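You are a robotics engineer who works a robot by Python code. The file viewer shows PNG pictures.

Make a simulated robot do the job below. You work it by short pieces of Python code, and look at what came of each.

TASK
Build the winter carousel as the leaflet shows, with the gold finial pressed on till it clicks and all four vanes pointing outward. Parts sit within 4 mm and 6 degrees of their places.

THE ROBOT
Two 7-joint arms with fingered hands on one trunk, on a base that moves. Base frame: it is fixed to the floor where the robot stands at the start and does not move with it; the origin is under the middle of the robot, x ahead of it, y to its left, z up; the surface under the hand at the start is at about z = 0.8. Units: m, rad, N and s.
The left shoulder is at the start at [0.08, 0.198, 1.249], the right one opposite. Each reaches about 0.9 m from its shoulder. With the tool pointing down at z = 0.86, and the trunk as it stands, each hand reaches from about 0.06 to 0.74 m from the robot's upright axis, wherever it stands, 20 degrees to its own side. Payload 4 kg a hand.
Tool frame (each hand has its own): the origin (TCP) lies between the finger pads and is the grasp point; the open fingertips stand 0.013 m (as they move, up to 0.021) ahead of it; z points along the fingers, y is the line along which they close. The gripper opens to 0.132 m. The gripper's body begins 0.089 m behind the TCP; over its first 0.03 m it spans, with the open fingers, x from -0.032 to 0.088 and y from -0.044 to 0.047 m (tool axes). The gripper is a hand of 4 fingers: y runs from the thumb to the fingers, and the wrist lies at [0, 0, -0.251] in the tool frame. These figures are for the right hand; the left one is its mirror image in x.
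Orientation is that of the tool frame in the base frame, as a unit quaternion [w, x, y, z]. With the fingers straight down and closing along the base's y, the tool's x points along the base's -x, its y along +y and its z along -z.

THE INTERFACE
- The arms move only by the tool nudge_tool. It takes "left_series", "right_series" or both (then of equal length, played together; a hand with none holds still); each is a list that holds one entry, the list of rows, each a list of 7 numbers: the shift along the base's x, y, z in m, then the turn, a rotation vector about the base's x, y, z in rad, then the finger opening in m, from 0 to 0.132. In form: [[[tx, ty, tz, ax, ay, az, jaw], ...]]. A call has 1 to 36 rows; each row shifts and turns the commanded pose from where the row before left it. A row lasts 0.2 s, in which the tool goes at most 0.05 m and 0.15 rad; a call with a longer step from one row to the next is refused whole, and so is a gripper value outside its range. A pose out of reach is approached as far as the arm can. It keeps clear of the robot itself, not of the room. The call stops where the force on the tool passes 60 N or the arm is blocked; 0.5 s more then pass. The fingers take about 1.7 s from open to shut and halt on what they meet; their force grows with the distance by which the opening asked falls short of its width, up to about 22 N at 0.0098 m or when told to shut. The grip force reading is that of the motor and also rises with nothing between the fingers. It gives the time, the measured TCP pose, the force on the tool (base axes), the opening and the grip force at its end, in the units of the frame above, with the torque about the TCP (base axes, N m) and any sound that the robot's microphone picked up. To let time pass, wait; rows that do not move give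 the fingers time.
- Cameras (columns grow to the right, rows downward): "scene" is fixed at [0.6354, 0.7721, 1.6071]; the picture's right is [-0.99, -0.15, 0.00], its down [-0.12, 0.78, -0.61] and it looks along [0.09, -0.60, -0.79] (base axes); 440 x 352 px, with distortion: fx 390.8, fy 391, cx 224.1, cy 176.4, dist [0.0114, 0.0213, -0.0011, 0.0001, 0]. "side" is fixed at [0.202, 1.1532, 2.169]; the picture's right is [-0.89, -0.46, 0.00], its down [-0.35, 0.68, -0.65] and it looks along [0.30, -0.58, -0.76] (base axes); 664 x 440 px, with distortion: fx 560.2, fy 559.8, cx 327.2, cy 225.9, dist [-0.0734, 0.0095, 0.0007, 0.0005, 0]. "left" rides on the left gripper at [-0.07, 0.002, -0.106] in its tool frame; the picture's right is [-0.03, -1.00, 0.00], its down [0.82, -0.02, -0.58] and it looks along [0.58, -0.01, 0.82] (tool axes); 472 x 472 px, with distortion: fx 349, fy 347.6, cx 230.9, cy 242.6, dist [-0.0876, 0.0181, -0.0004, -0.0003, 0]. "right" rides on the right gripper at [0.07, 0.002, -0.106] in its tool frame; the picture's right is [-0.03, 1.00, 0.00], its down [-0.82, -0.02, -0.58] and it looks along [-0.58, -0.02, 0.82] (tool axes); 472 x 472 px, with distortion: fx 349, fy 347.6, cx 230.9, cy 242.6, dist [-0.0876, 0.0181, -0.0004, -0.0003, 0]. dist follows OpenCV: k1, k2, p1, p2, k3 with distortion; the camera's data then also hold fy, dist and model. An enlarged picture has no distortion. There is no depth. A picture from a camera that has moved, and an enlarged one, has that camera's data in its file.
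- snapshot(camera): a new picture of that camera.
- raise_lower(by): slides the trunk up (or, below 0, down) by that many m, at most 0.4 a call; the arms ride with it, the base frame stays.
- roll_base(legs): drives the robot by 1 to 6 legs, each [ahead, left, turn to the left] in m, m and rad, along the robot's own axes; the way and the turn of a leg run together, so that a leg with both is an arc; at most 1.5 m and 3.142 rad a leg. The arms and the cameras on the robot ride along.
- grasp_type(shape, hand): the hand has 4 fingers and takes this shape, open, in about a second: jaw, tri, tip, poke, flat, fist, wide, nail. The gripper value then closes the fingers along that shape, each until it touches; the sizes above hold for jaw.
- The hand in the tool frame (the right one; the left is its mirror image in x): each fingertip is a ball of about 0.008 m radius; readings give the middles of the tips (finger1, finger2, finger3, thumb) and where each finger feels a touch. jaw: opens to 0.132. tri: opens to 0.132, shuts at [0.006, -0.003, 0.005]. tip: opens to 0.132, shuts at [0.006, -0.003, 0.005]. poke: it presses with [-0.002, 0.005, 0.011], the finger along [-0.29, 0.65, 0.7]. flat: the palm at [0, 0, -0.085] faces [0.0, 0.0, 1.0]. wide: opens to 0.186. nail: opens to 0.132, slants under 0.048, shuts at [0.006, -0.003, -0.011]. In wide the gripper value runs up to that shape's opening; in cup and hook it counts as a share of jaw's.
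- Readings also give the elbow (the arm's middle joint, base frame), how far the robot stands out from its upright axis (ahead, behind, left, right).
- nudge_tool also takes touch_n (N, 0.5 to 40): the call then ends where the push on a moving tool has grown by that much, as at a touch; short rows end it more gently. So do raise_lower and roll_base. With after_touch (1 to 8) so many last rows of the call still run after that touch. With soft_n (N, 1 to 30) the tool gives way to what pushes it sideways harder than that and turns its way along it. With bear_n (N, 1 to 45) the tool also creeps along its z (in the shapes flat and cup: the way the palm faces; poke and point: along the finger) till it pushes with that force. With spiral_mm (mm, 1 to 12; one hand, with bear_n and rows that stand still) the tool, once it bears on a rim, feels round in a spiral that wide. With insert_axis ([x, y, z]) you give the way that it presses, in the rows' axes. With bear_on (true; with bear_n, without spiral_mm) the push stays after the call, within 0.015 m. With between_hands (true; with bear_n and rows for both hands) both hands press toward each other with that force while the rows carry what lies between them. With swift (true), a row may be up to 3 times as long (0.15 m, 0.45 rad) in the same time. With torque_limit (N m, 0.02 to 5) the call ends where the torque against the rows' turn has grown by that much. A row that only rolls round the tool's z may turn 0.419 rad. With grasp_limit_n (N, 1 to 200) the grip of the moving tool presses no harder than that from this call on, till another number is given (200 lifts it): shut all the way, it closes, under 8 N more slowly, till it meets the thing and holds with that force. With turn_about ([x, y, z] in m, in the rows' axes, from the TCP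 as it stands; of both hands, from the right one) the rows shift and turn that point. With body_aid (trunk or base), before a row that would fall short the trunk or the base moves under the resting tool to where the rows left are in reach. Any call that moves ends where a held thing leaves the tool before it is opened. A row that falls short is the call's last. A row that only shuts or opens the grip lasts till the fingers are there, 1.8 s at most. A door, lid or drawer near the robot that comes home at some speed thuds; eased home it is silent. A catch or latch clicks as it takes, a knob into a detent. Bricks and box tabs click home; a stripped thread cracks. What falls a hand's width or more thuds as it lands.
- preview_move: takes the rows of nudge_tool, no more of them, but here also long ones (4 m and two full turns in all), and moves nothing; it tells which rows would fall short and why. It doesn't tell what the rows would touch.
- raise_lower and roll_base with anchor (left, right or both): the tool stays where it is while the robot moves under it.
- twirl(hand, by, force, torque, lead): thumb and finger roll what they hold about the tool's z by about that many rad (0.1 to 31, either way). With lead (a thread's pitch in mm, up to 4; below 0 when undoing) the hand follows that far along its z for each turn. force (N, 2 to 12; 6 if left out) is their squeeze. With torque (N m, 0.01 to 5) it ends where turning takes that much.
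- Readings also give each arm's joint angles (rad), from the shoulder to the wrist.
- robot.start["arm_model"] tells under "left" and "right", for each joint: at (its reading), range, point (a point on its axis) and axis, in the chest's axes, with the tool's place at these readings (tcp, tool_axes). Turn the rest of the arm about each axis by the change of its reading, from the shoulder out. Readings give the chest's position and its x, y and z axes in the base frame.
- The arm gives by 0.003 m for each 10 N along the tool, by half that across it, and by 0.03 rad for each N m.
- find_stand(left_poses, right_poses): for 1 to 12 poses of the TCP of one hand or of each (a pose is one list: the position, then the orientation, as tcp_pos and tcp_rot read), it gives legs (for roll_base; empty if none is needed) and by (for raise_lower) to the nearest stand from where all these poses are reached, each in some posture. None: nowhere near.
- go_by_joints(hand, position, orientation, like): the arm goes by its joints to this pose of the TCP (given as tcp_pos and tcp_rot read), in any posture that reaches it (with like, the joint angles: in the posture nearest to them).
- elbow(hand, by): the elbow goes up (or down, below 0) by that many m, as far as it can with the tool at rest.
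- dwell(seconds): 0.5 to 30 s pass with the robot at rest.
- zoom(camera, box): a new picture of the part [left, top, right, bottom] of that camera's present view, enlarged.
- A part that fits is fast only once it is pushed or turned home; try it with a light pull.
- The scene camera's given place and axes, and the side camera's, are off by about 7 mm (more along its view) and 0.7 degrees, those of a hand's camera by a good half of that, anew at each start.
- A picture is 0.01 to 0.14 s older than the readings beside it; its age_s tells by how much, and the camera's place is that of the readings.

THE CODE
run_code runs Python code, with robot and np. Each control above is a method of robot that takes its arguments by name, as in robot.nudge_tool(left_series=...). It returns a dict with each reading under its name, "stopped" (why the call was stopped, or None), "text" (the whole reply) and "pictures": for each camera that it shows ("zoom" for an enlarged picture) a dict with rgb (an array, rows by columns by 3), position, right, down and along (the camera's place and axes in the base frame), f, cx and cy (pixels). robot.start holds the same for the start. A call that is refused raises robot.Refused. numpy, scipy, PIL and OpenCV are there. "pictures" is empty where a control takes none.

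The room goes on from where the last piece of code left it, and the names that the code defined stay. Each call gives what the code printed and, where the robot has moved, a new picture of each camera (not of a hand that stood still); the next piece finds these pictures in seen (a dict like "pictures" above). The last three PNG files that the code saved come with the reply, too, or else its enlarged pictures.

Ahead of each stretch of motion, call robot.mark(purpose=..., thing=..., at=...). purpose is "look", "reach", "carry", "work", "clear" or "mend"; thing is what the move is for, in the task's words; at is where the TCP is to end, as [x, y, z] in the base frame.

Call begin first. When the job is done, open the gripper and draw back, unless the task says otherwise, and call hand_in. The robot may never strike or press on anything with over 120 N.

Request:
begin()

```text
The code runs in /workdir/runs/start0.
time: 0.0
left_tcp_pos: [0.464, 0.4678, 1.018]
left_tcp_rot: [0.0, -0.001, 1.0, -0.001]
left_ft_force: [-0.5, 0.1, 0.5]
left_wrist_torque: [0.0, 0.04, -0.02]
left_width: 0.1319
left_gripper_force: 0.1
left_shape: jaw
left_fingertips: [[-0.0182, 0.0746, 0.0051], [0.0182, 0.0735, 0.0045], [0.0179, -0.0738, 0.0052], [-0.0184, -0.074, 0.005]]
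left_joint angles: [0.613, 0.15, 1.674, 0.237, 1.281, -2.847, 2.239]
left_elbow: [0.2263, 0.3002, 1.1594]
right_tcp_pos: [0.627, 0.0206, 1.0186]
right_tcp_rot: [0.0, 0.0, 1.0, 0.0]
right_ft_force: [0.0, 0.9, 0.7]
right_wrist_torque: [0.01, -0.01, 0.0]
right_width: 0.1318
right_gripper_force: 0.1
right_shape: jaw
right_fingertips: [[0.0185, 0.0731, 0.0054], [-0.0176, 0.0745, 0.0048], [-0.0182, -0.0746, 0.0046], [0.0179, -0.0736, 0.0047]]
right_joint angles: [-0.379, 0.862, 0.616, 0.579, 1.864, 2.841, 0.672]
right_elbow: [0.3607, -0.0861, 1.1582]
trunk travel left (down, up): [-0.659, 0.181]
robot x, y, heading: [0.0013, -0.0012, 0.001]
stands out: [0.688, 0.275, 0.55, 0.284]
chest position: [0.0042, 0.0013, 1.2501]
chest axes: [[1.0, 0.0, -0.003], [0.0, 1.0, -0.0015], [0.003, 0.0015, 1.0]]
at 0 s; pictures: scene, right, left, side
```

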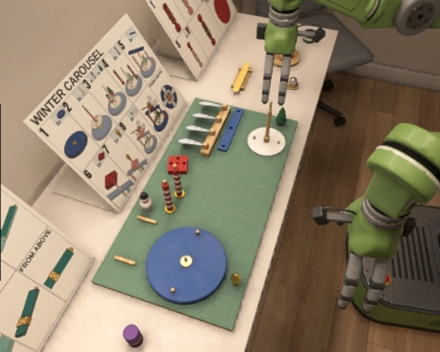

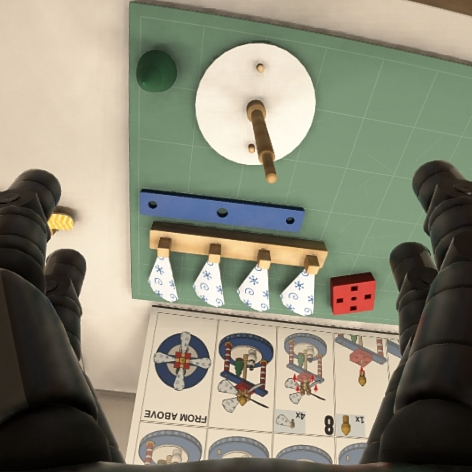

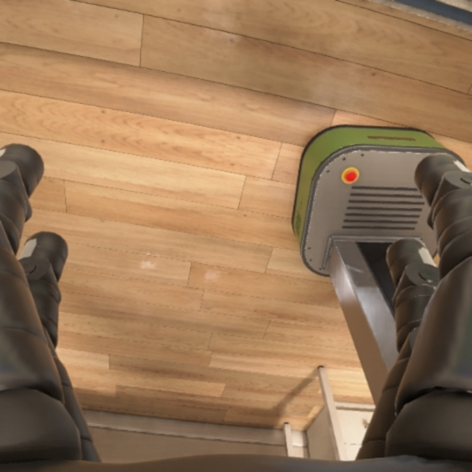

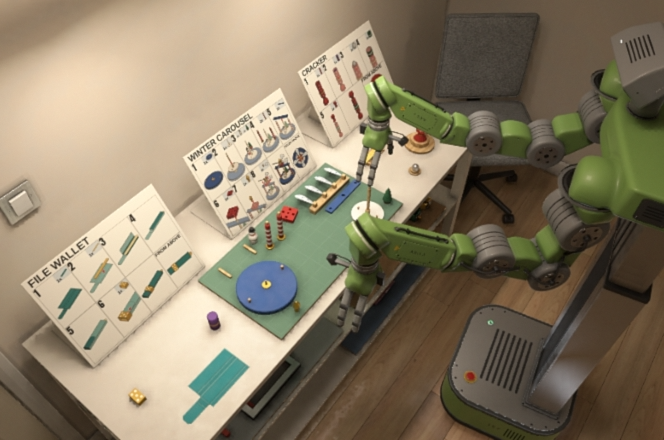

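```python
from PIL import Image
import cv2, os
print(os.getcwd())
print(robot.start.keys())
for k,v in robot.start['pictures'].items():
    print(k, {a:(b if a!='rgb' else b.shape) for a,b in v.items()})
def Z(cam, box, name=None):
    r = robot.zoom(camera=cam, box=box)
    p = r['pictures']['zoom']
    if name: Image.fromarray(p['rgb']).save(name+'.png')
    return p
z1=Z('scene',[20,10,200,210],'z1')
z2=Z('side',[175,80,325,240],'z2')
print({a:(b if a!='rgb' else b.shape) for a,b in z1.items()})
```

```text
/workdir/runs/start0
dict_keys(['stopped', 'text', 'time', 'left_tcp_pos', 'left_tcp_rot', 'left_ft_force', 'left_wrist_torque', 'left_width', 'left_gripper_force', 'left_shape', 'left_fingertips', 'left_joint angles', 'left_elbow', 'right_tcp_pos', 'right_tcp_rot', 'right_ft_force', 'right_wrist_torque', 'right_width', 'right_gripper_force', 'right_shape', 'right_fingertips', 'right_joint angles', 'right_elbow', 'trunk travel left (down, up)', 'robot x, y, heading', 'stands out', 'chest position', 'chest axes', 'pictures', 'arm_model'])
scene {'position': array([0.6354, 0.7721, 1.6071]), 'right': array([-0.9889, -0.1485,  0.    ]), 'down': array([-0.1178,  0.7843, -0.6091]), 'along': array([ 0.0905, -0.6023, -0.7931]), 'f': 390.8, 'cx': 224.1, 'cy': 176.4, 'fy': 391.0, 'dist': array([ 0.0114,  0.0213, -0.0011,  0.0001,  0.    ]), 'model': 'radial', 'age_s': 0.037, 'rgb': (352, 440, 3)}
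right {'position': array([0.5578, 0.0227, 1.1251]), 'right': array([ 2.340e-02,  9.998e-01, -5.000e-04]), 'down': array([ 0.8165, -0.0188,  0.5771]), 'along': array([ 0.577 , -0.0139, -0.8166]), 'f': 349.0, 'cx': 230.9, 'cy': 242.6, 'fy': 347.6, 'dist': array([-0.0876,  0.0181, -0.0004, -0.0003,  0.    ]), 'model': 'radial', 'age_s': 0.027, 'rgb': (472, 472, 3)}
left {'position': array([0.5338, 0.4686, 1.1246]), 'right': array([ 2.570e-02, -9.997e-01,  5.000e-04]), 'down': array([-0.8154, -0.0207,  0.5785]), 'along': array([-0.5783, -0.0152, -0.8157]), 'f': 349.0, 'cx': 230.9, 'cy': 242.6, 'fy': 347.6, 'dist': array([-0.0876,  0.0181, -0.0004, -0.0003,  0.    ]), 'model': 'radial', 'age_s': 0.053, 'rgb': (472, 472, 3)}
side {'position': array([0.202 , 1.1532, 2.169 ]), 'right': array([-0.8892, -0.4576,  0.    ]), 'down': array([-0.3486,  0.6774, -0.6478]), 'along': array([ 0.2964, -0.576 , -0.7618]), 'f': 560.2, 'cx': 327.2, 'cy': 225.9, 'fy': 559.8, 'dist': array([-0.0734,  0.0095,  0.0007,  0.0005,  0.    ]), 'model': 'radial', 'age_s': 0.031, 'rgb': (440, 664, 3)}
{'position': array([0.6354, 0.7721, 1.6071]), 'right': array([-0.9889, -0.1485,  0.    ]), 'down': array([-0.1178,  0.7843, -0.6091]), 'along': array([ 0.0905, -0.6023, -0.7931]), 'f': 688.1, 'cx': 391.7, 'cy': 291.4, 'age_s': 0.037, 'rgb': (351, 440, 3)}
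at 0 s; pictures: z1.png, z2.png
```

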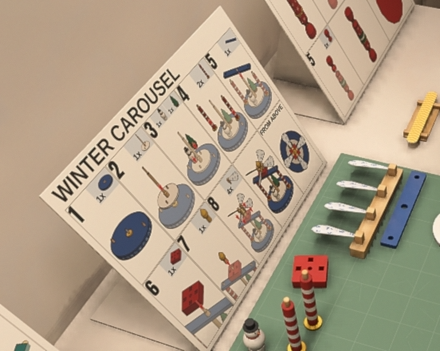

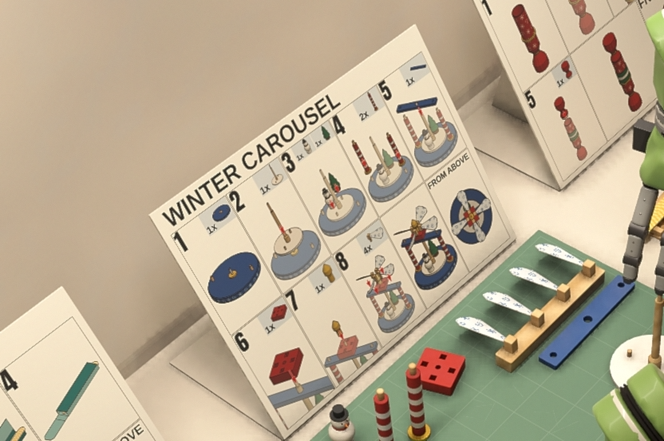

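```python
a=Z('side',[215,105,300,170],'a')
b=Z('side',[205,135,290,215],'b')
c=Z('scene',[85,35,175,120],'c')
```

```text
at 0 s; pictures: a.png, b.png, c.png
```

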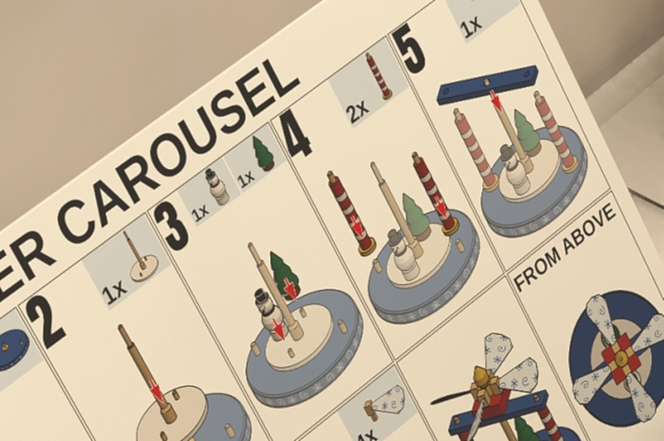

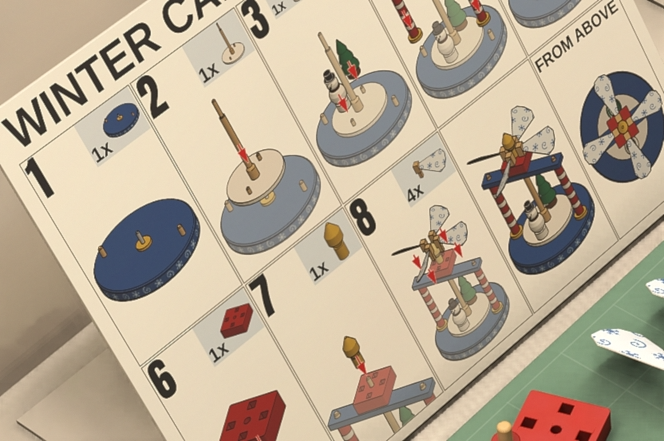

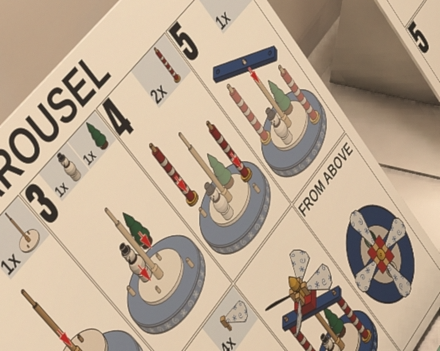

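```python
a=Z('right',[130,300,290,460],'a')
b=Z('right',[260,300,420,460],'b')
c=Z('scene',[100,75,190,160],'c')
```

```text
at 0 s; pictures: a.png, b.png, c.png
```

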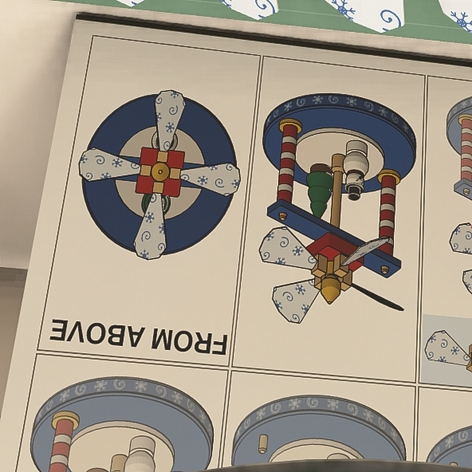

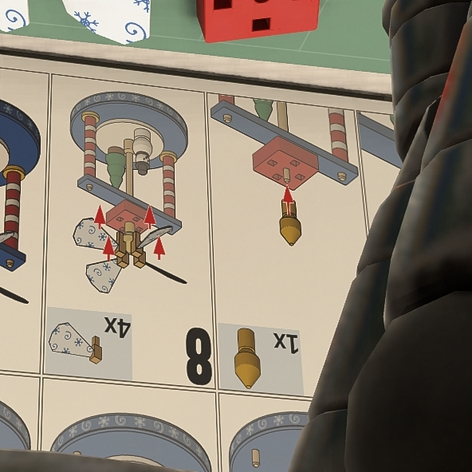

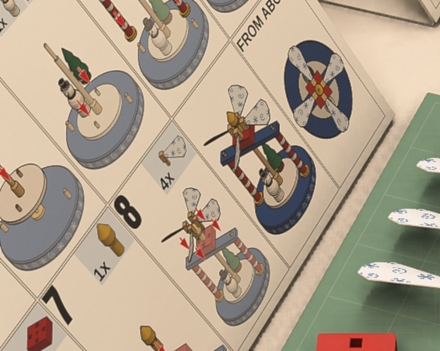

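```python
a=Z('scene',[135,215,255,311],'a')
b=Z('scene',[105,145,215,233],'b')
c=Z('scene',[170,85,300,175],'c')
```

```text
at 0 s; pictures: a.png, b.png, c.png
```

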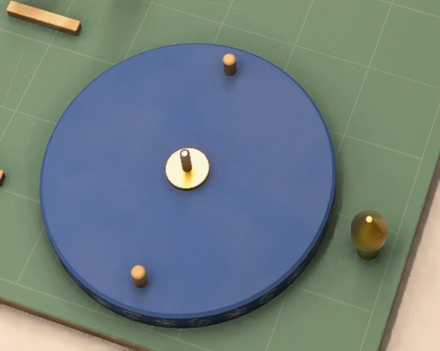

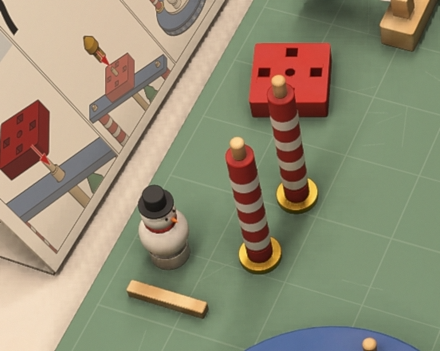

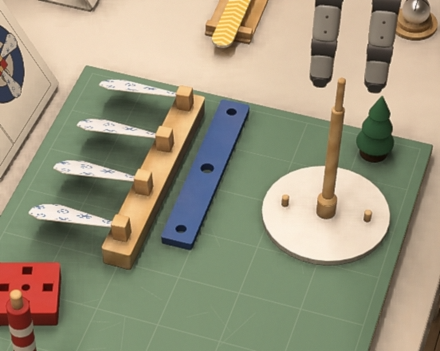

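```python
a=Z('right',[125,30,325,230],'a')
b=Z('right',[135,180,265,310],'b')
c=Z('right',[255,195,385,325],'c')
```

```text
at 0 s; pictures: a.png, b.png, c.png
```

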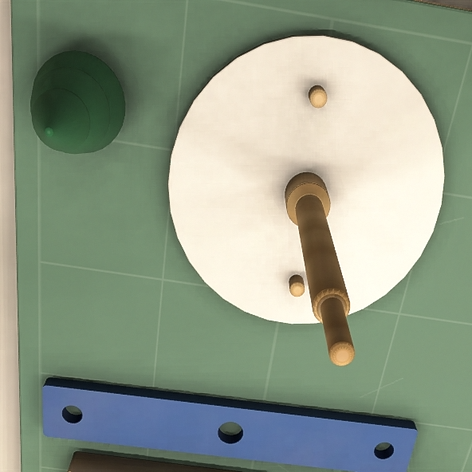

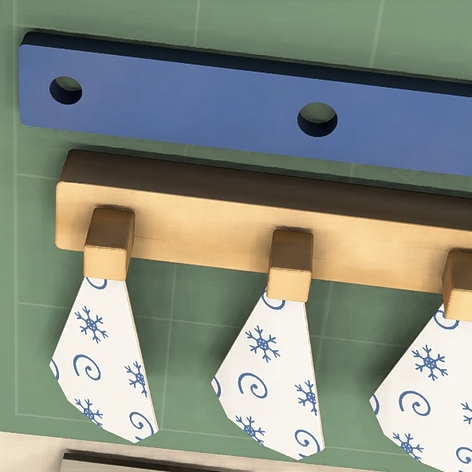

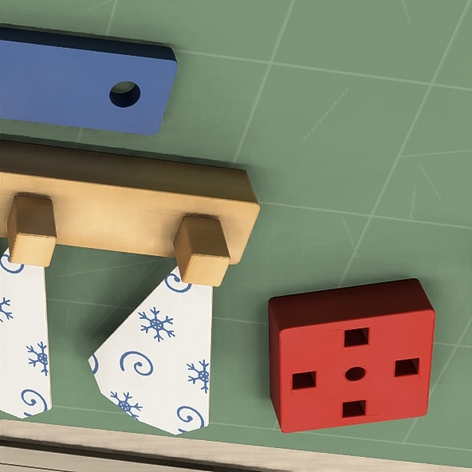

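```python
from scipy.spatial.transform import Rotation as Rot
from scipy.optimize import least_squares
import json, pickle
def KD(p):
    K=np.array([[p['f'],0,p['cx']],[0,p.get('fy',p['f']),p['cy']],[0,0,1.]])
    return K, np.array(p.get('dist',np.zeros(5)),float)
def camR(p):
    M=np.array([p['right'],p['down'],p['along']]).T
    U,S,Vt=np.linalg.svd(M); return U@Vt
def nrm(p,u,v):
    K,D=KD(p)
    x=cv2.undistortPointsIter(np.array([[[u,v]]],float),K,D,None,None,(3,100,1e-12))[0,0]
    return x
def ray(p,u,v):
    x=nrm(p,u,v); d=camR(p)@np.array([x[0],x[1],1]); return np.array(p['position']),d/np.linalg.norm(d)
def onz(p,u,v,z):
    o,d=ray(p,u,v); return o+d*(z-o[2])/d[2]
def proj(p,X):
    X=np.atleast_2d(X); Xc=(X-p['position'])@camR(p)
    K,D=KD(p)
    return cv2.projectPoints(Xc.astype(float),np.zeros(3),np.zeros(3),K,D)[0][:,0]
def tri(obs):
    A=np.zeros((3,3));b=np.zeros(3); rs=[]
    for p,u,v in obs:
        o,d=ray(p,u,v); M=np.eye(3)-np.outer(d,d); A+=M;b+=M@o; rs.append((o,M))
    X=np.linalg.solve(A,b)
    return X,[np.linalg.norm(M@(X-o)) for o,M in rs]
def show(p,name,scale=2,grid=None):
    im=Image.fromarray(p['rgb']); im=im.resize((im.width*scale,im.height*scale),Image.BICUBIC); im.save(name+'.png')
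np.set_printoptions(precision=4,suppress=True,linewidth=150)
P0=robot.start['pictures']
s1=Z('side',[220,245,320,325],'a')
s2=Z('side',[205,195,310,285],'b')
s3=Z('side',[290,150,410,235],'c')
print(json.dumps(robot.start['arm_model'],default=lambda x:np.array(x).tolist()))
```

```text
{"left": {"at": [0.61279, 0.14992, 1.67325, 0.23667, 1.2816, -2.84611, 2.23926], "range": [[-1.8675, 1.8675], [-1.15192, 2.16421], [-0.45379, 1.65806], [0.03491, 2.56563], [-2.86234, 2.86234], [-2.86234, 2.86234], [-3.00197, 3.00197]], "point": [[0.076, 0.1956, 0.1007], [0.0763, 0.1957, 0.0007], [0.0973, 0.2104, -0.1653], [0.2227, 0.2986, -0.088], [0.3071, 0.3579, -0.0736], [0.4566, 0.4631, 0.0245], [0.457, 0.4633, -0.0455]], "axis": [[-0.003, -0.0015, 1.0], [0.5751, -0.8181, 0.0005], [0.5751, -0.8181, 0.0005], [0.5751, -0.8181, 0.0005], [-0.7207, -0.507, -0.4728], [-0.5397, -0.681, 0.495], [-0.0055, -0.0032, 1.0]], "slides": [false, false, false, false, false, false, false], "tcp": [0.458, 0.4639, -0.2268], "tool_axes": [[-1.0, 0.0003, -0.0055], [0.0003, 1.0, 0.0032], [0.0055, 0.0032, -1.0]]}, "right": {"at": [-0.37856, 0.86254, 0.6168, 0.5791, 1.86401, 2.84209, 0.67178], "range": [[-1.8675, 1.8675], [-1.15192, 2.16421], [-0.45379, 1.65806], [0.03491, 2.56563], [-2.86234, 2.86234], [-2.86234, 2.86234], [-3.00197, 3.00197]], "point": [[0.076, -0.1995, 0.1001], [0.0763, -0.1994, 0.0001], [0.1951, -0.1521, -0.1088], [0.3535, -0.0891, -0.0877], [0.4493, -0.051, -0.0734], [0.6193, 0.0166, 0.0244], [0.6197, 0.0168, -0.0456]], "axis": [[0.003, 0.0015, -1.0], [0.3696, -0.9292, -0.0003], [0.3696, -0.9292, -0.0003], [0.3696, -0.9292, -0.0003], [0.8195, 0.3258, 0.4714], [0.6805, 0.5401, -0.4952], [0.0052, 0.0025, -1.0]], "slides": [false, false, false, false, false, false, false], "tcp": [0.6207, 0.0173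, -0.2269], "tool_axes": [[-1.0, 0.0003, -0.0052], [0.0002, 1.0, 0.0025], [0.0052, 0.0025, -1.0]]}}
at 0 s; pictures: a.png, b.png, c.png
```

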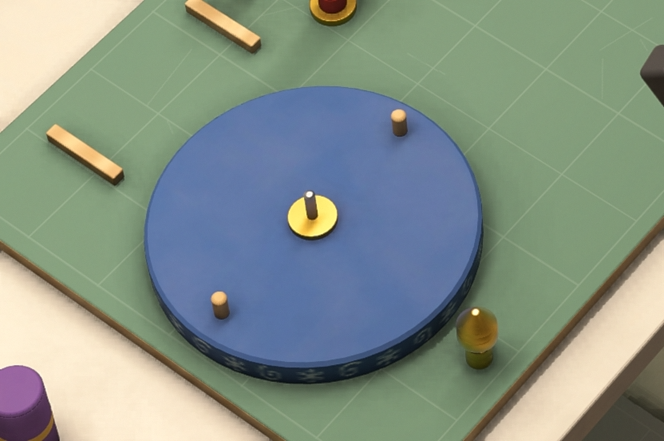

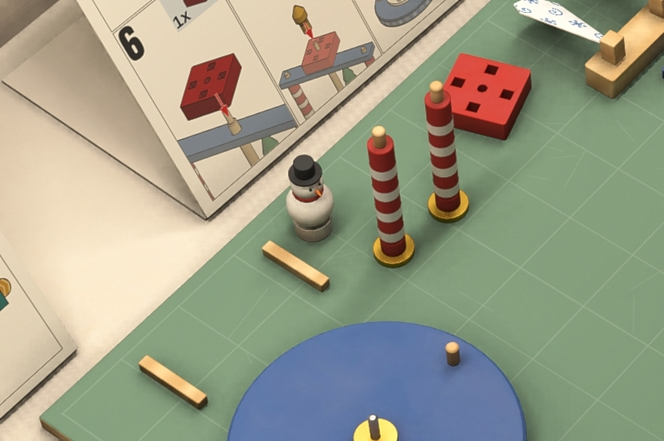

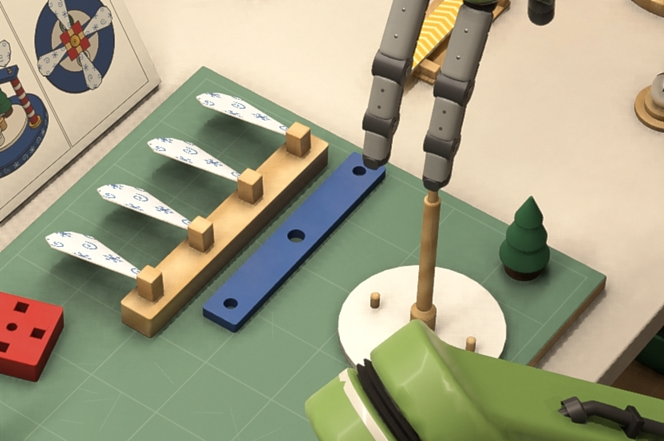

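```python
sa=Z('scene',[135,215,255,311]); sb=Z('scene',[105,145,215,233]); sc=Z('scene',[170,85,300,175])
ra=Z('right',[125,30,325,230]); rb=Z('right',[135,180,265,310]); rc=Z('right',[255,195,385,325])
pts={
'pin_top':[(sa,184.5,153),(s1,309.5,195)],
'pegA_top':[(sa,229.5,60),(s1,399,116)],
'pegB_top':[(sa,138.5,272),(s1,219.5,298)],
'finial_tip':[(sa,369,218),(s1,475.5,312)],
'post1_top':[(sb,237,144),(s2,379,131)],
'post2_top':[(sb,278.5,81),(s2,436,86)],
'hat':[(sb,153,194),(s2,305,163)],
'hub_c':[(sb,289.5,72),(s2,482,88),(rc,355.5,373.5)],
'br_c':[(sc,207,168),(s3,296,235.5),(rb,317,119)],
'br_1':[(sc,231,112),(s3,359,170.5),(rb,66,90)],
'br_2':[(sc,181,229),(s3,230.5,303),(rc,124.5,94)],
'tree_tip':[(sc,382.5,96),(s3,531,196),(ra,47,134)],
'rot_top':[(sc,342,80),(ra,342,354)],
'rpeg1':[(sc,285,197),(s3,375,296),(ra,296.5,288)],
'rpeg2':[(sc,368,212),(s3,471,340),(ra,318,99)],
}
for k,v in pts.items():
    X,e=tri(v); print(k,X,np.array(e)*1000)
```

```text
pin_top [0.7664 0.4328 0.8754] [0.1031 0.1031]
pegA_top [0.7536 0.3661 0.869 ] [1.2011 1.2011]
pegB_top [0.7788 0.4998 0.8635] [0.9592 0.9592]
finial_tip [0.6599 0.4506 0.8656] [0.4298 0.4298]
post1_top [0.8288 0.3111 0.965 ] [3.0851 3.0851]
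post2_top [0.8188 0.2628 0.9605] [3.5874 3.5874]
hat [0.8772 0.3223 0.9235] [1.8951 1.8951]
hub_c [0.8499 0.1591 0.836 ] [2.9983 6.4147 3.4789]
br_c [0.7307 0.0096 0.8337] [4.1877 6.1635 2.4848]
br_1 [ 0.7189 -0.0566  0.8367] [4.675  7.029  2.8995]
br_2 [0.7425 0.0769 0.8311] [4.0503 5.6626 2.0377]
tree_tip [ 0.5971 -0.0342  0.8929] [5.7553 6.0617 1.6188]
rot_top [0.6308 0.0415 0.965 ] [1.0861 1.0861]
rpeg1 [0.6639 0.0374 0.8394] [4.392  4.89   0.8957]
rpeg2 [0.598  0.0437 0.8397] [4.8122 4.5731 1.4832]
at 0 s; pictures: 022_zoom.png, 023_zoom.png, 024_zoom.png
```

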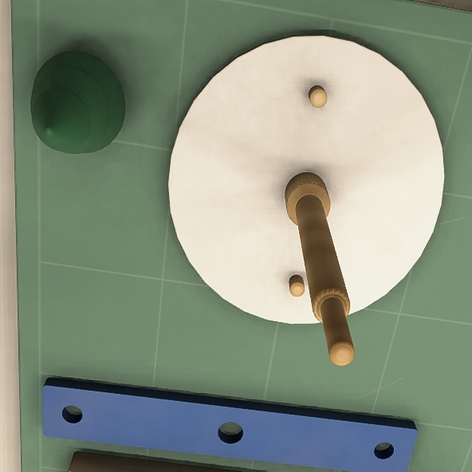

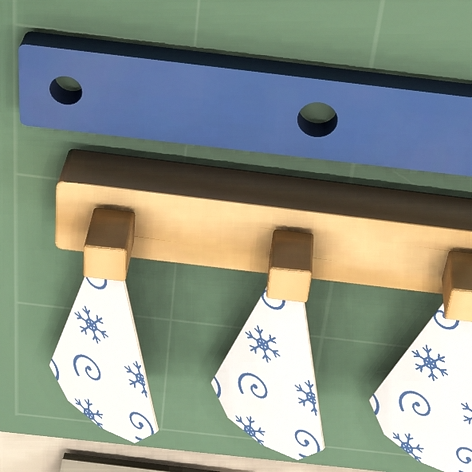

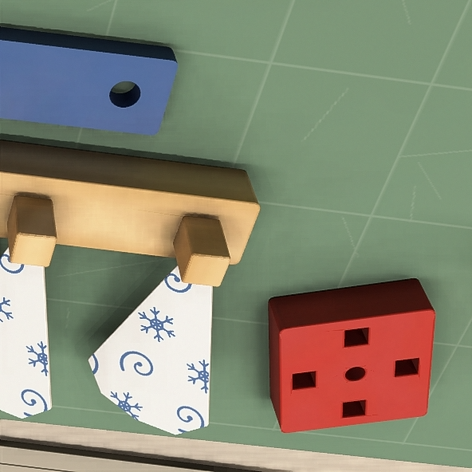

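```python
def ZZ(cam,u,v,k=6):
    H,W=robot.start['pictures'][cam]['rgb'].shape[:2]
    w=W/k;h=H/k
    l=min(max(u-w/2,0),W-w); t=min(max(v-h/2,0),H-h)
    return Z(cam,[float(l),float(t),float(l+w),float(t+h)])
def sv(p,name,scale=2,rot=0):
    im=Image.fromarray(p['rgb'] if isinstance(p,dict) else p)
    if scale!=1: im=im.resize((int(im.width*scale),int(im.height*scale)),Image.BICUBIC)
    if rot: im=im.rotate(rot,expand=True)
    im.save(name+'.png')
sv(ZZ('right',184,362),'a',2,180)
sv(ZZ('right',243,370),'b',2,180)
sv(ZZ('right',302,366),'c',2,180)
```

```text
at 0 s; pictures: a.png, b.png, c.png
```

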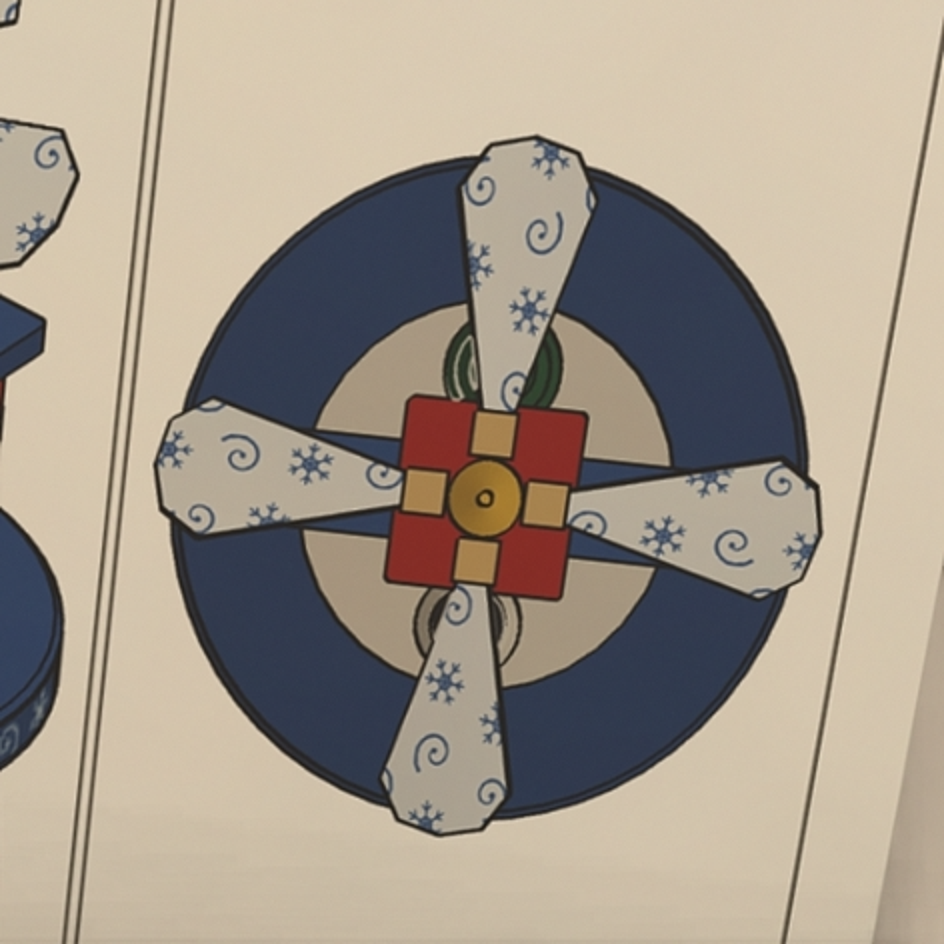

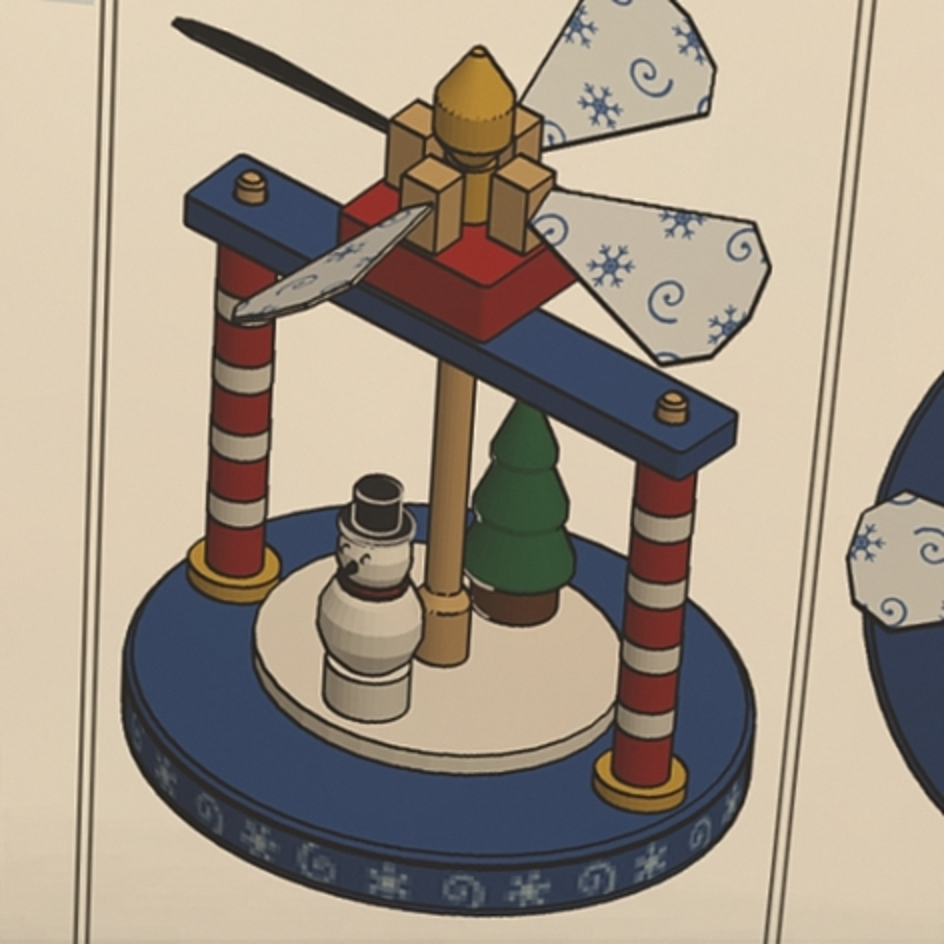

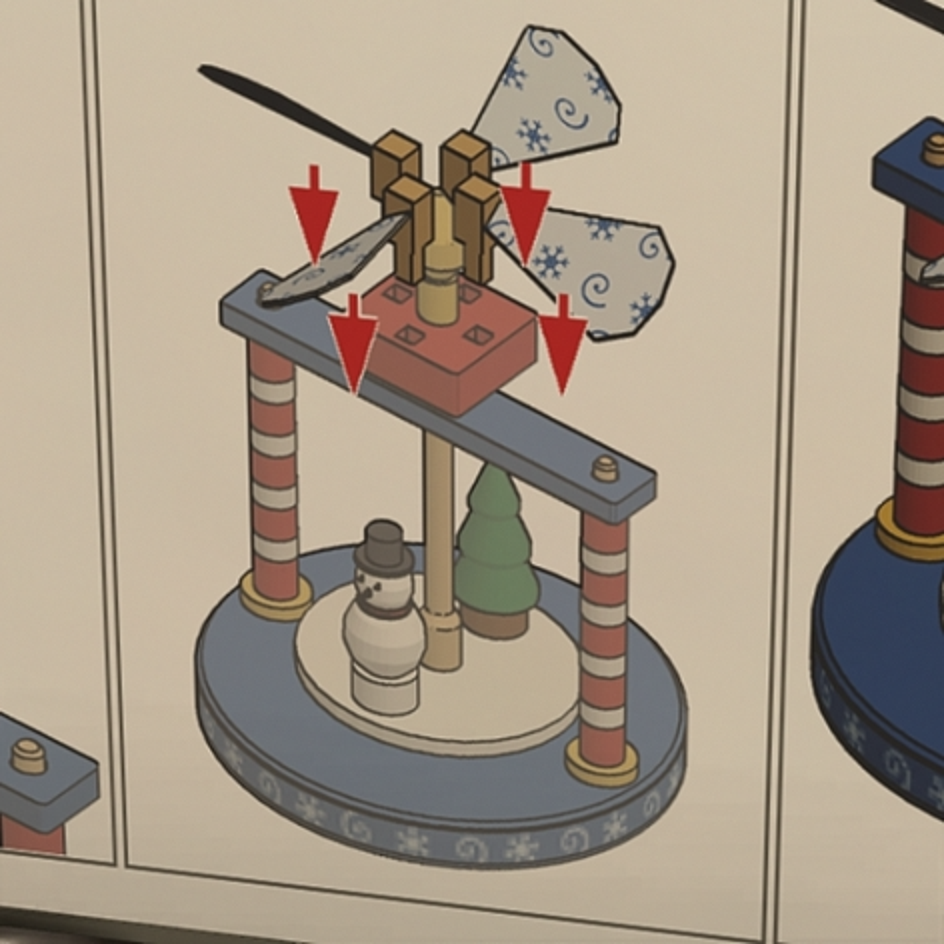

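```python
sv(ZZ('right',360,365),'a',2,180)
sv(ZZ('right',320,420),'b',2,180)
sv(ZZ('scene',118,180),'c',2,0)
```

```text
at 0 s; pictures: a.png, b.png, c.png
```

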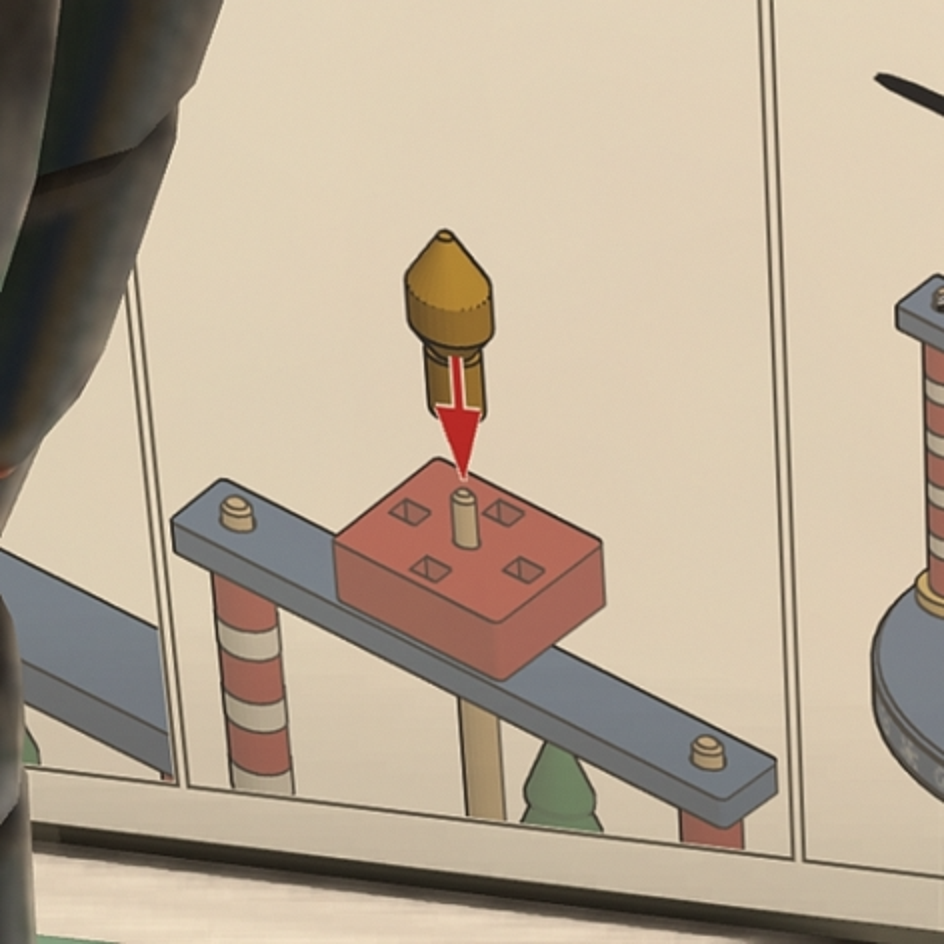

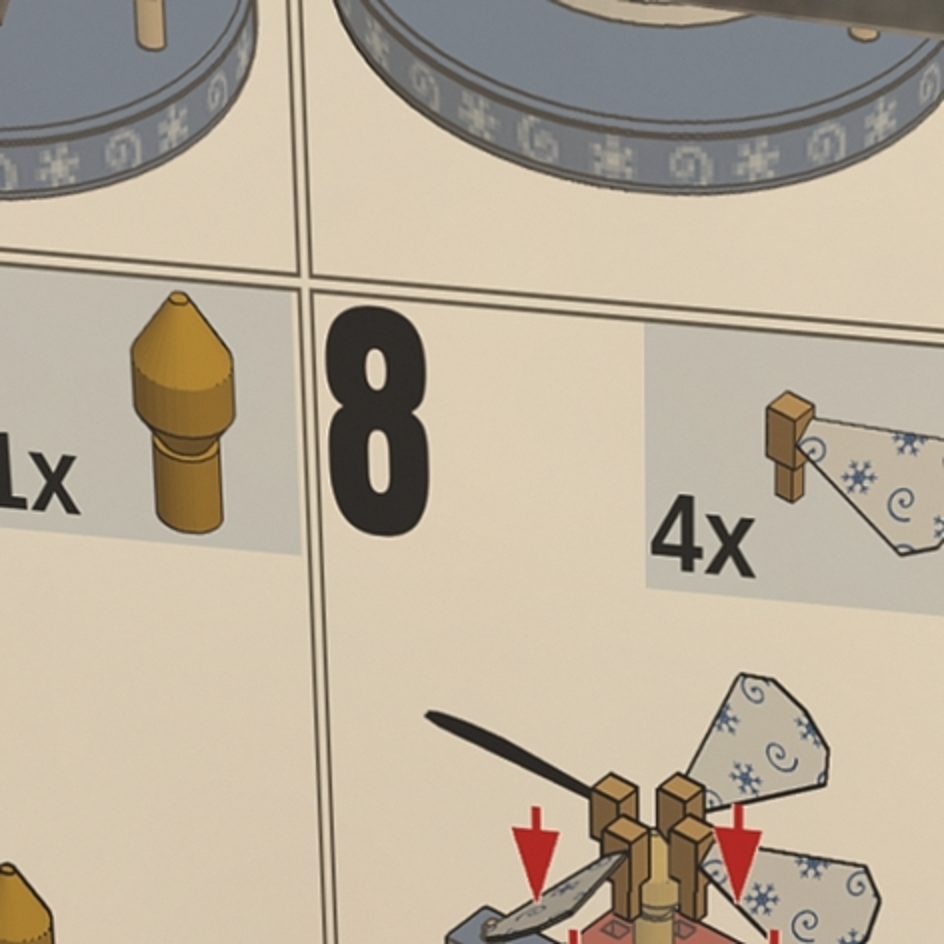

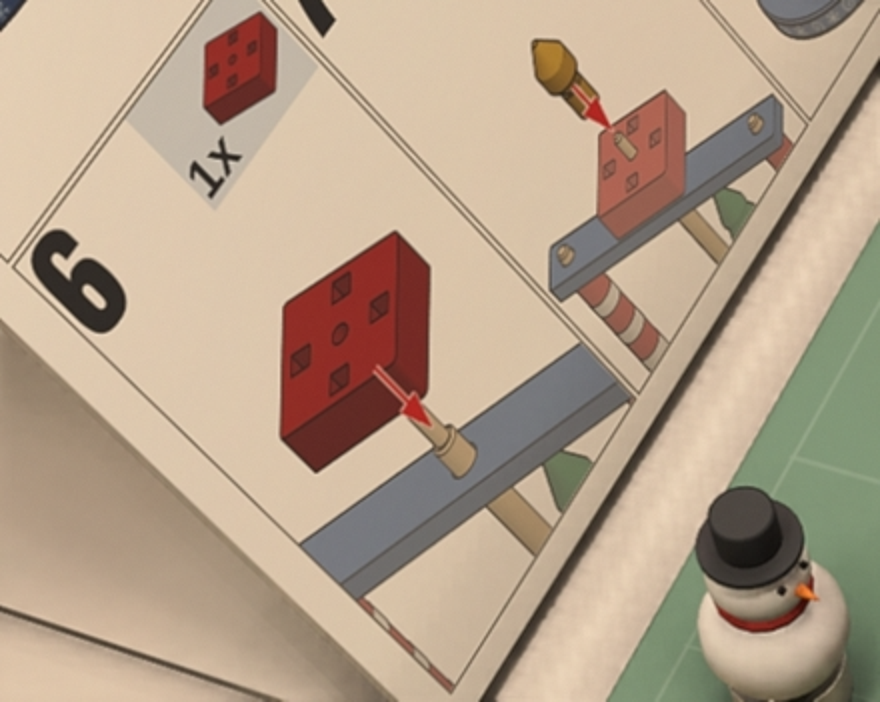

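```python
def mosaic(cam,box,k=4):
    H,W=robot.start['pictures'][cam]['rgb'].shape[:2]
    w=W/k;h=H/k
    nx=int(np.ceil((box[2]-box[0]-w)/(w*0.9)))+1; ny=int(np.ceil((box[3]-box[1]-h)/(h*0.9)))+1
    out=[]
    for l in np.linspace(box[0],box[2]-w,max(nx,1)):
        for t in np.linspace(box[1],box[3]-h,max(ny,1)):
            out.append(Z(cam,[float(l),float(t),float(l+w),float(t+h)]))
    return out
def rect(ps,z,xr,yr,res=0.0005,yaw=0,org=(0,0)):
    # image: up = +x, left = +y
    xs=np.arange(xr[1],xr[0],-res); ys=np.arange(yr[1],yr[0],-res)
    Yg,Xg=np.meshgrid(ys,xs)
    c,s=np.cos(yaw),np.sin(yaw)
    P=np.stack([org[0]+c*Xg-s*Yg,org[1]+s*Xg+c*Yg,np.full_like(Xg,z)],-1).reshape(-1,3)
    out=np.zeros(Xg.shape+(3,),np.uint8); best=np.full(Xg.shape,-1.)
    for p in ps:
        Xc=(P-p['position'])@camR(p); x=Xc[:,0]/Xc[:,2]; y=Xc[:,1]/Xc[:,2]
        K,D=KD(p); r2=x*x+y*y; f=1+D[0]*r2+D[1]*r2*r2
        xd=x*f+2*D[2]*x*y+D[3]*(r2+2*x*x); yd=y*f+D[2]*(r2+2*y*y)+2*D[3]*x*y
        u=(K[0,0]*xd+K[0,2]).reshape(Xg.shape).astype(np.float32); v=(K[1,1]*yd+K[1,2]).reshape(Xg.shape).astype(np.float32)
        H,W=p['rgb'].shape[:2]
        m=np.minimum(np.minimum(u,W-1-u),np.minimum(v,H-1-v)); m[(Xc[:,2]<=0).reshape(Xg.shape)]=-1
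        im=cv2.remap(p['rgb'],u,v,cv2.INTER_CUBIC); sel=(m>best)&(m>0); out[sel]=im[sel]; best[sel]=m[sel]
    return out
M0={'scene':mosaic('scene',[88,90,302,335],4),'side':mosaic('side',[195,155,410,345],5),'right':mosaic('right',[120,0,472,340],3)}
for k in M0:
    print(k,len(M0[k]))
    sv(rect(M0[k],0.825,(0.52,0.96),(-0.12,0.6),0.0006),'r_'+k,1)
```

```text
scene 9
side 6
right 9
at 0 s; pictures: r_scene.png, r_side.png, r_right.png
```

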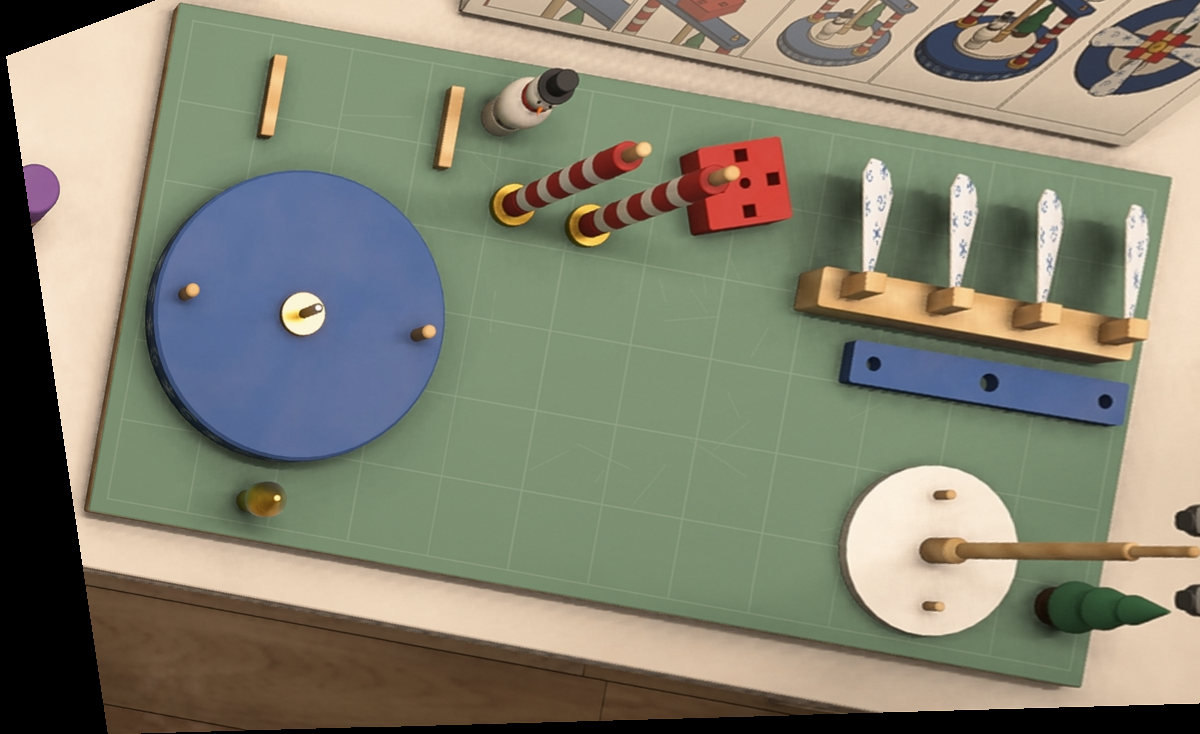

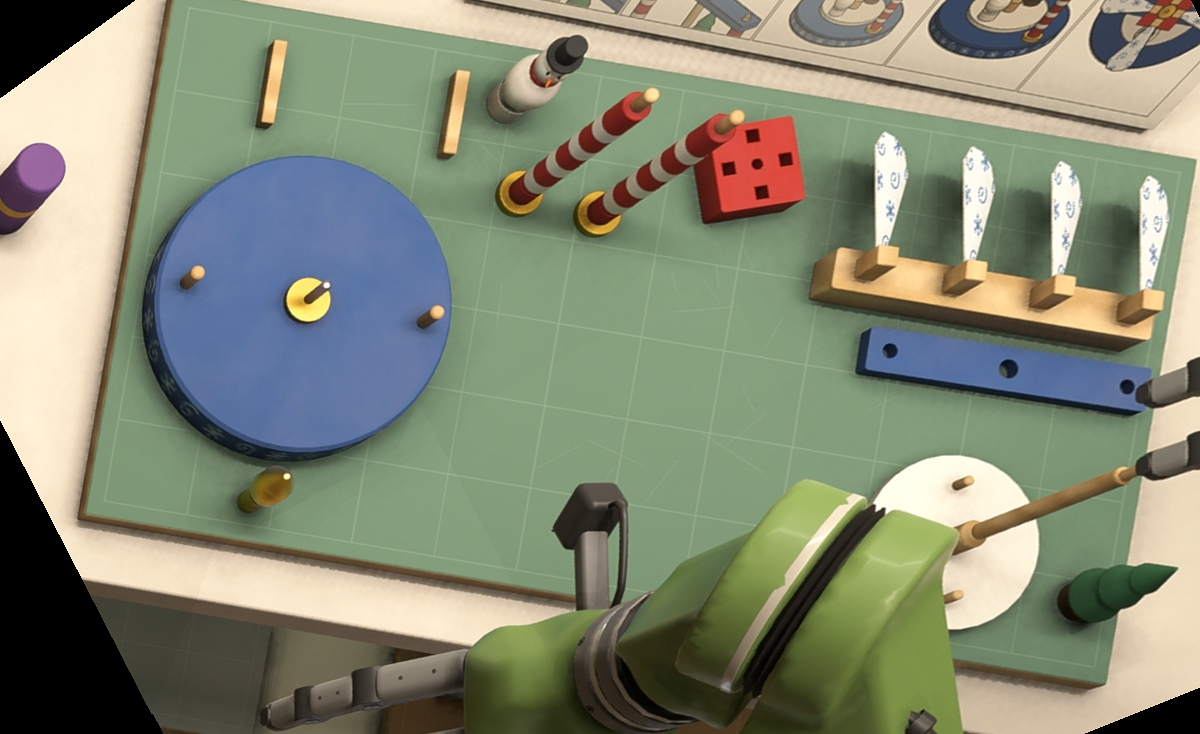

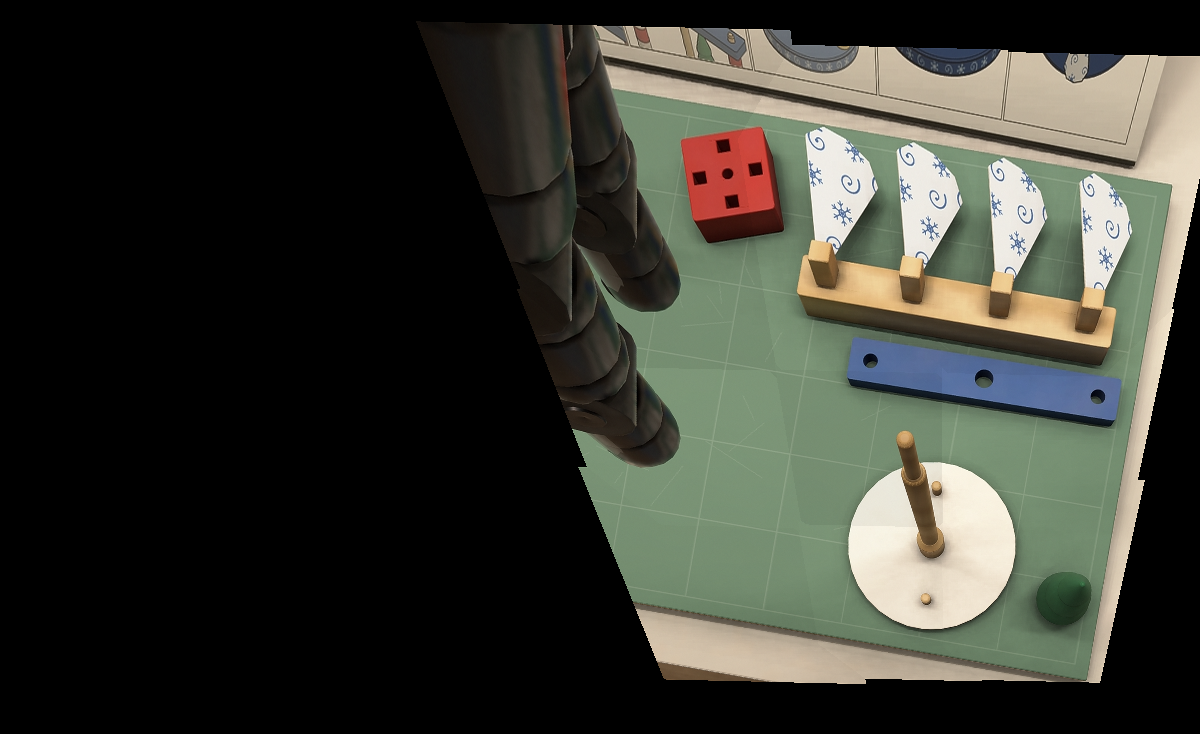

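```python
from scipy.ndimage import map_coordinates, gaussian_filter1d
CORR={'scene':np.zeros(6),'side':np.zeros(6),'right':np.zeros(6),'left':np.zeros(6)}
def cor(p,c=None):
    if c is None: c=CORR[p['cam']]
    R=camR(p['raw']) if 'raw' in p else camR(p)
    pos=p['raw']['position'] if 'raw' in p else p['position']
    q=dict(p); q['raw']=p.get('raw',{k:p[k] for k in('position','right','down','along')})
    R2=R@Rot.from_rotvec(c[3:]).as_matrix()
    q['position']=pos+R@c[:3]; q['right'],q['down'],q['along']=R2.T
    return q
for k in M0:
    for p in M0[k]: p['cam']=k
for p in(sa,sb,sc): p['cam']='scene'
for p in(s1,s2,s3): p['cam']='side'
for p in(ra,rb,rc): p['cam']='right'
def Z(cam, box, name=None):
    r = robot.zoom(camera=cam, box=[float(b) for b in box])
    p = dict(r['pictures']['zoom']); p['cam']=cam
    if name: Image.fromarray(p['rgb']).save(name+'.png')
    return p
# mat params: x0,y0,z,yaw,sx,sy ; mat coords a (0..6 cells, away), b (0..12 cells, to the right)
def mat2w(m,a,b):
    c,s=np.cos(m[3]),np.sin(m[3]); A=a*m[4];B=-b*m[5]
    return np.stack([m[0]+c*A-s*B,m[1]+s*A+c*B,np.full_like(A,m[2],dtype=float)],-1)
def w2mat(m,X):
    c,s=np.cos(m[3]),np.sin(m[3]); dx=X[...,0]-m[0];dy=X[...,1]-m[1]
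    return (c*dx+s*dy)/m[4],-(-s*dx+c*dy)/m[5]
def projv(p,P):
    sh=P.shape[:-1]; Xc=(P.reshape(-1,3)-p['position'])@camR(p); z=np.where(Xc[:,2]>1e-3,Xc[:,2],1e-3); x=Xc[:,0]/z; y=Xc[:,1]/z
    K,D=KD(p); r2=x*x+y*y; f=1+D[0]*r2+D[1]*r2*r2
    xd=x*f+2*D[2]*x*y+D[3]*(r2+2*x*x); yd=y*f+D[2]*(r2+2*y*y)+2*D[3]*x*y
    return np.stack([K[0,0]*xd+K[0,2],K[1,1]*yd+K[1,2]],-1).reshape(sh+(2,))
def gridobs(p,m,srch=0.1):
    img=p['rgb'].astype(float); H,W=img.shape[:2]; out=[]
    n=int(2*srch/0.004)+21; off=(np.arange(n)-(n-1)/2)*0.004
    al=np.linspace(-0.14,0.14,25)
    for kind,N,Mx in((0,7,12),(1,13,6)):
        for i in range(N):
            for t in np.concatenate([np.arange(Mx)+0.3,np.arange(Mx)+0.7]):
                O,A=np.meshgrid(off,al)
                a,b=(i+O,t+A) if kind==0 else (t+A,i+O)
                c=projv(p,mat2w(m,np.array(a[12,n//2]),np.array(b[12,n//2])))
                if not(0<c[0]<W and 0<c[1]<H): continue
                uv=projv(p,mat2w(m,a,b))
                if uv[...,0].min()<1 or uv[...,0].max()>W-2 or uv[...,1].min()<1 or uv[...,1].max()>H-2: continue
                col=np.stack([map_coordinates(img[...,ch],[uv[...,1],uv[...,0]],order=1) for ch in range(3)],-1)
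                g=col[...,1]; green=(g>col[...,0]*1.05)&(g>col[...,2]*1.08)&(g<col[...,2]*1.6)&(g>50)
                if green.mean()<0.995: continue
                pr=col.mean(-1).mean(0); r=gaussian_filter1d(pr,1.5,mode='nearest')-gaussian_filter1d(pr,5,mode='nearest')
                j=np.argmax(r[8:-8])+8
                if r[j]<0.008*pr.mean() or j in(8,n-9): continue
                d=0.5*(r[j-1]-r[j+1])/(r[j-1]-2*r[j]+r[j+1]); o=off[j]+d*0.004
                a,b=(i+o,t) if kind==0 else (t,i+o)
                u,v=projv(p,mat2w(m,np.array(a,float),np.array(b,float)))
                x=nrm(p,u,v); out.append((kind,i,x[0],x[1]))
    return np.array(out).reshape(-1,4)
def gridres(p,ob,m):
    d=np.c_[ob[:,2:4],np.ones(len(ob))]@camR(p).T
    X=p['position']+d*((m[2]-p['position'][2])/d[:,2])[:,None]
    a,b=w2mat(m,X)
    return np.where(ob[:,0]==0,(a-ob[:,1])*m[4],(b-ob[:,1])*m[5])
def px2w(u,v): return np.array([0.96-v*0.0006,0.6-u*0.0006])
init={'scene':[0.6606,0.5352,0.825,np.radians(-9.8),0.0486,0.0488],
      'side':[0.659,0.537,0.825,np.radians(-9.3),0.05,0.0503]}
c=px2w(1076,664); yaw=np.radians(-9.5); s=0.0476
init['right']=[c[0]-12*s*np.sin(yaw),c[1]+12*s*np.cos(yaw),0.825,yaw,s,s]
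GO={}
for k in M0:
    m=np.array(init[k]); c=np.zeros(6)
    for srch in(0.15,0.08,0.04):
        obs=np.concatenate([gridobs(cor(p,c),m,srch) for p in M0[k]])
        p=M0[k][0]
        r=least_squares(lambda c:np.r_[gridres(cor(p,c),obs,m)/0.0002,c[:3]/0.05,c[3:]/0.05],c,loss='soft_l1'); c=r.x
        e=gridres(cor(p,c),obs,m)
        print(k,len(obs),np.median(abs(e))*1000,c)
    GO[k]=(M0[k][0],obs[abs(e)<0.0008])
```

```text
scene 229 0.058493709382319285 [ 0.0014 -0.0027  0.0004 -0.0023 -0.0027 -0.0044]
scene 304 0.06726673751611255 [ 0.0011 -0.0034  0.0001 -0.0032 -0.0024 -0.0045]
scene 329 0.06638174364124101 [ 0.0012 -0.0034  0.0002 -0.0032 -0.0025 -0.0045]
side 260 0.06885050229787915 [-0.0034 -0.0101 -0.0039 -0.0053  0.0019 -0.0063]
side 333 0.07302595654414824 [-0.0037 -0.0115 -0.0046 -0.006   0.0021 -0.0066]
side 355 0.07046997978816805 [-0.0036 -0.0114 -0.0045 -0.006   0.002  -0.0065]
right 99 0.024067652004985264 [-0.0018 -0.0007 -0.0013 -0.0022  0.0059 -0.0039]
right 134 0.0329430187882618 [-0.0016 -0.0007 -0.0013 -0.0021  0.0056 -0.004 ]
right 141 0.03134507857012388 [-0.0016 -0.0007 -0.0013 -0.0021  0.0055 -0.004 ]
at 0 s; pictures: none, as the robot has not moved
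```

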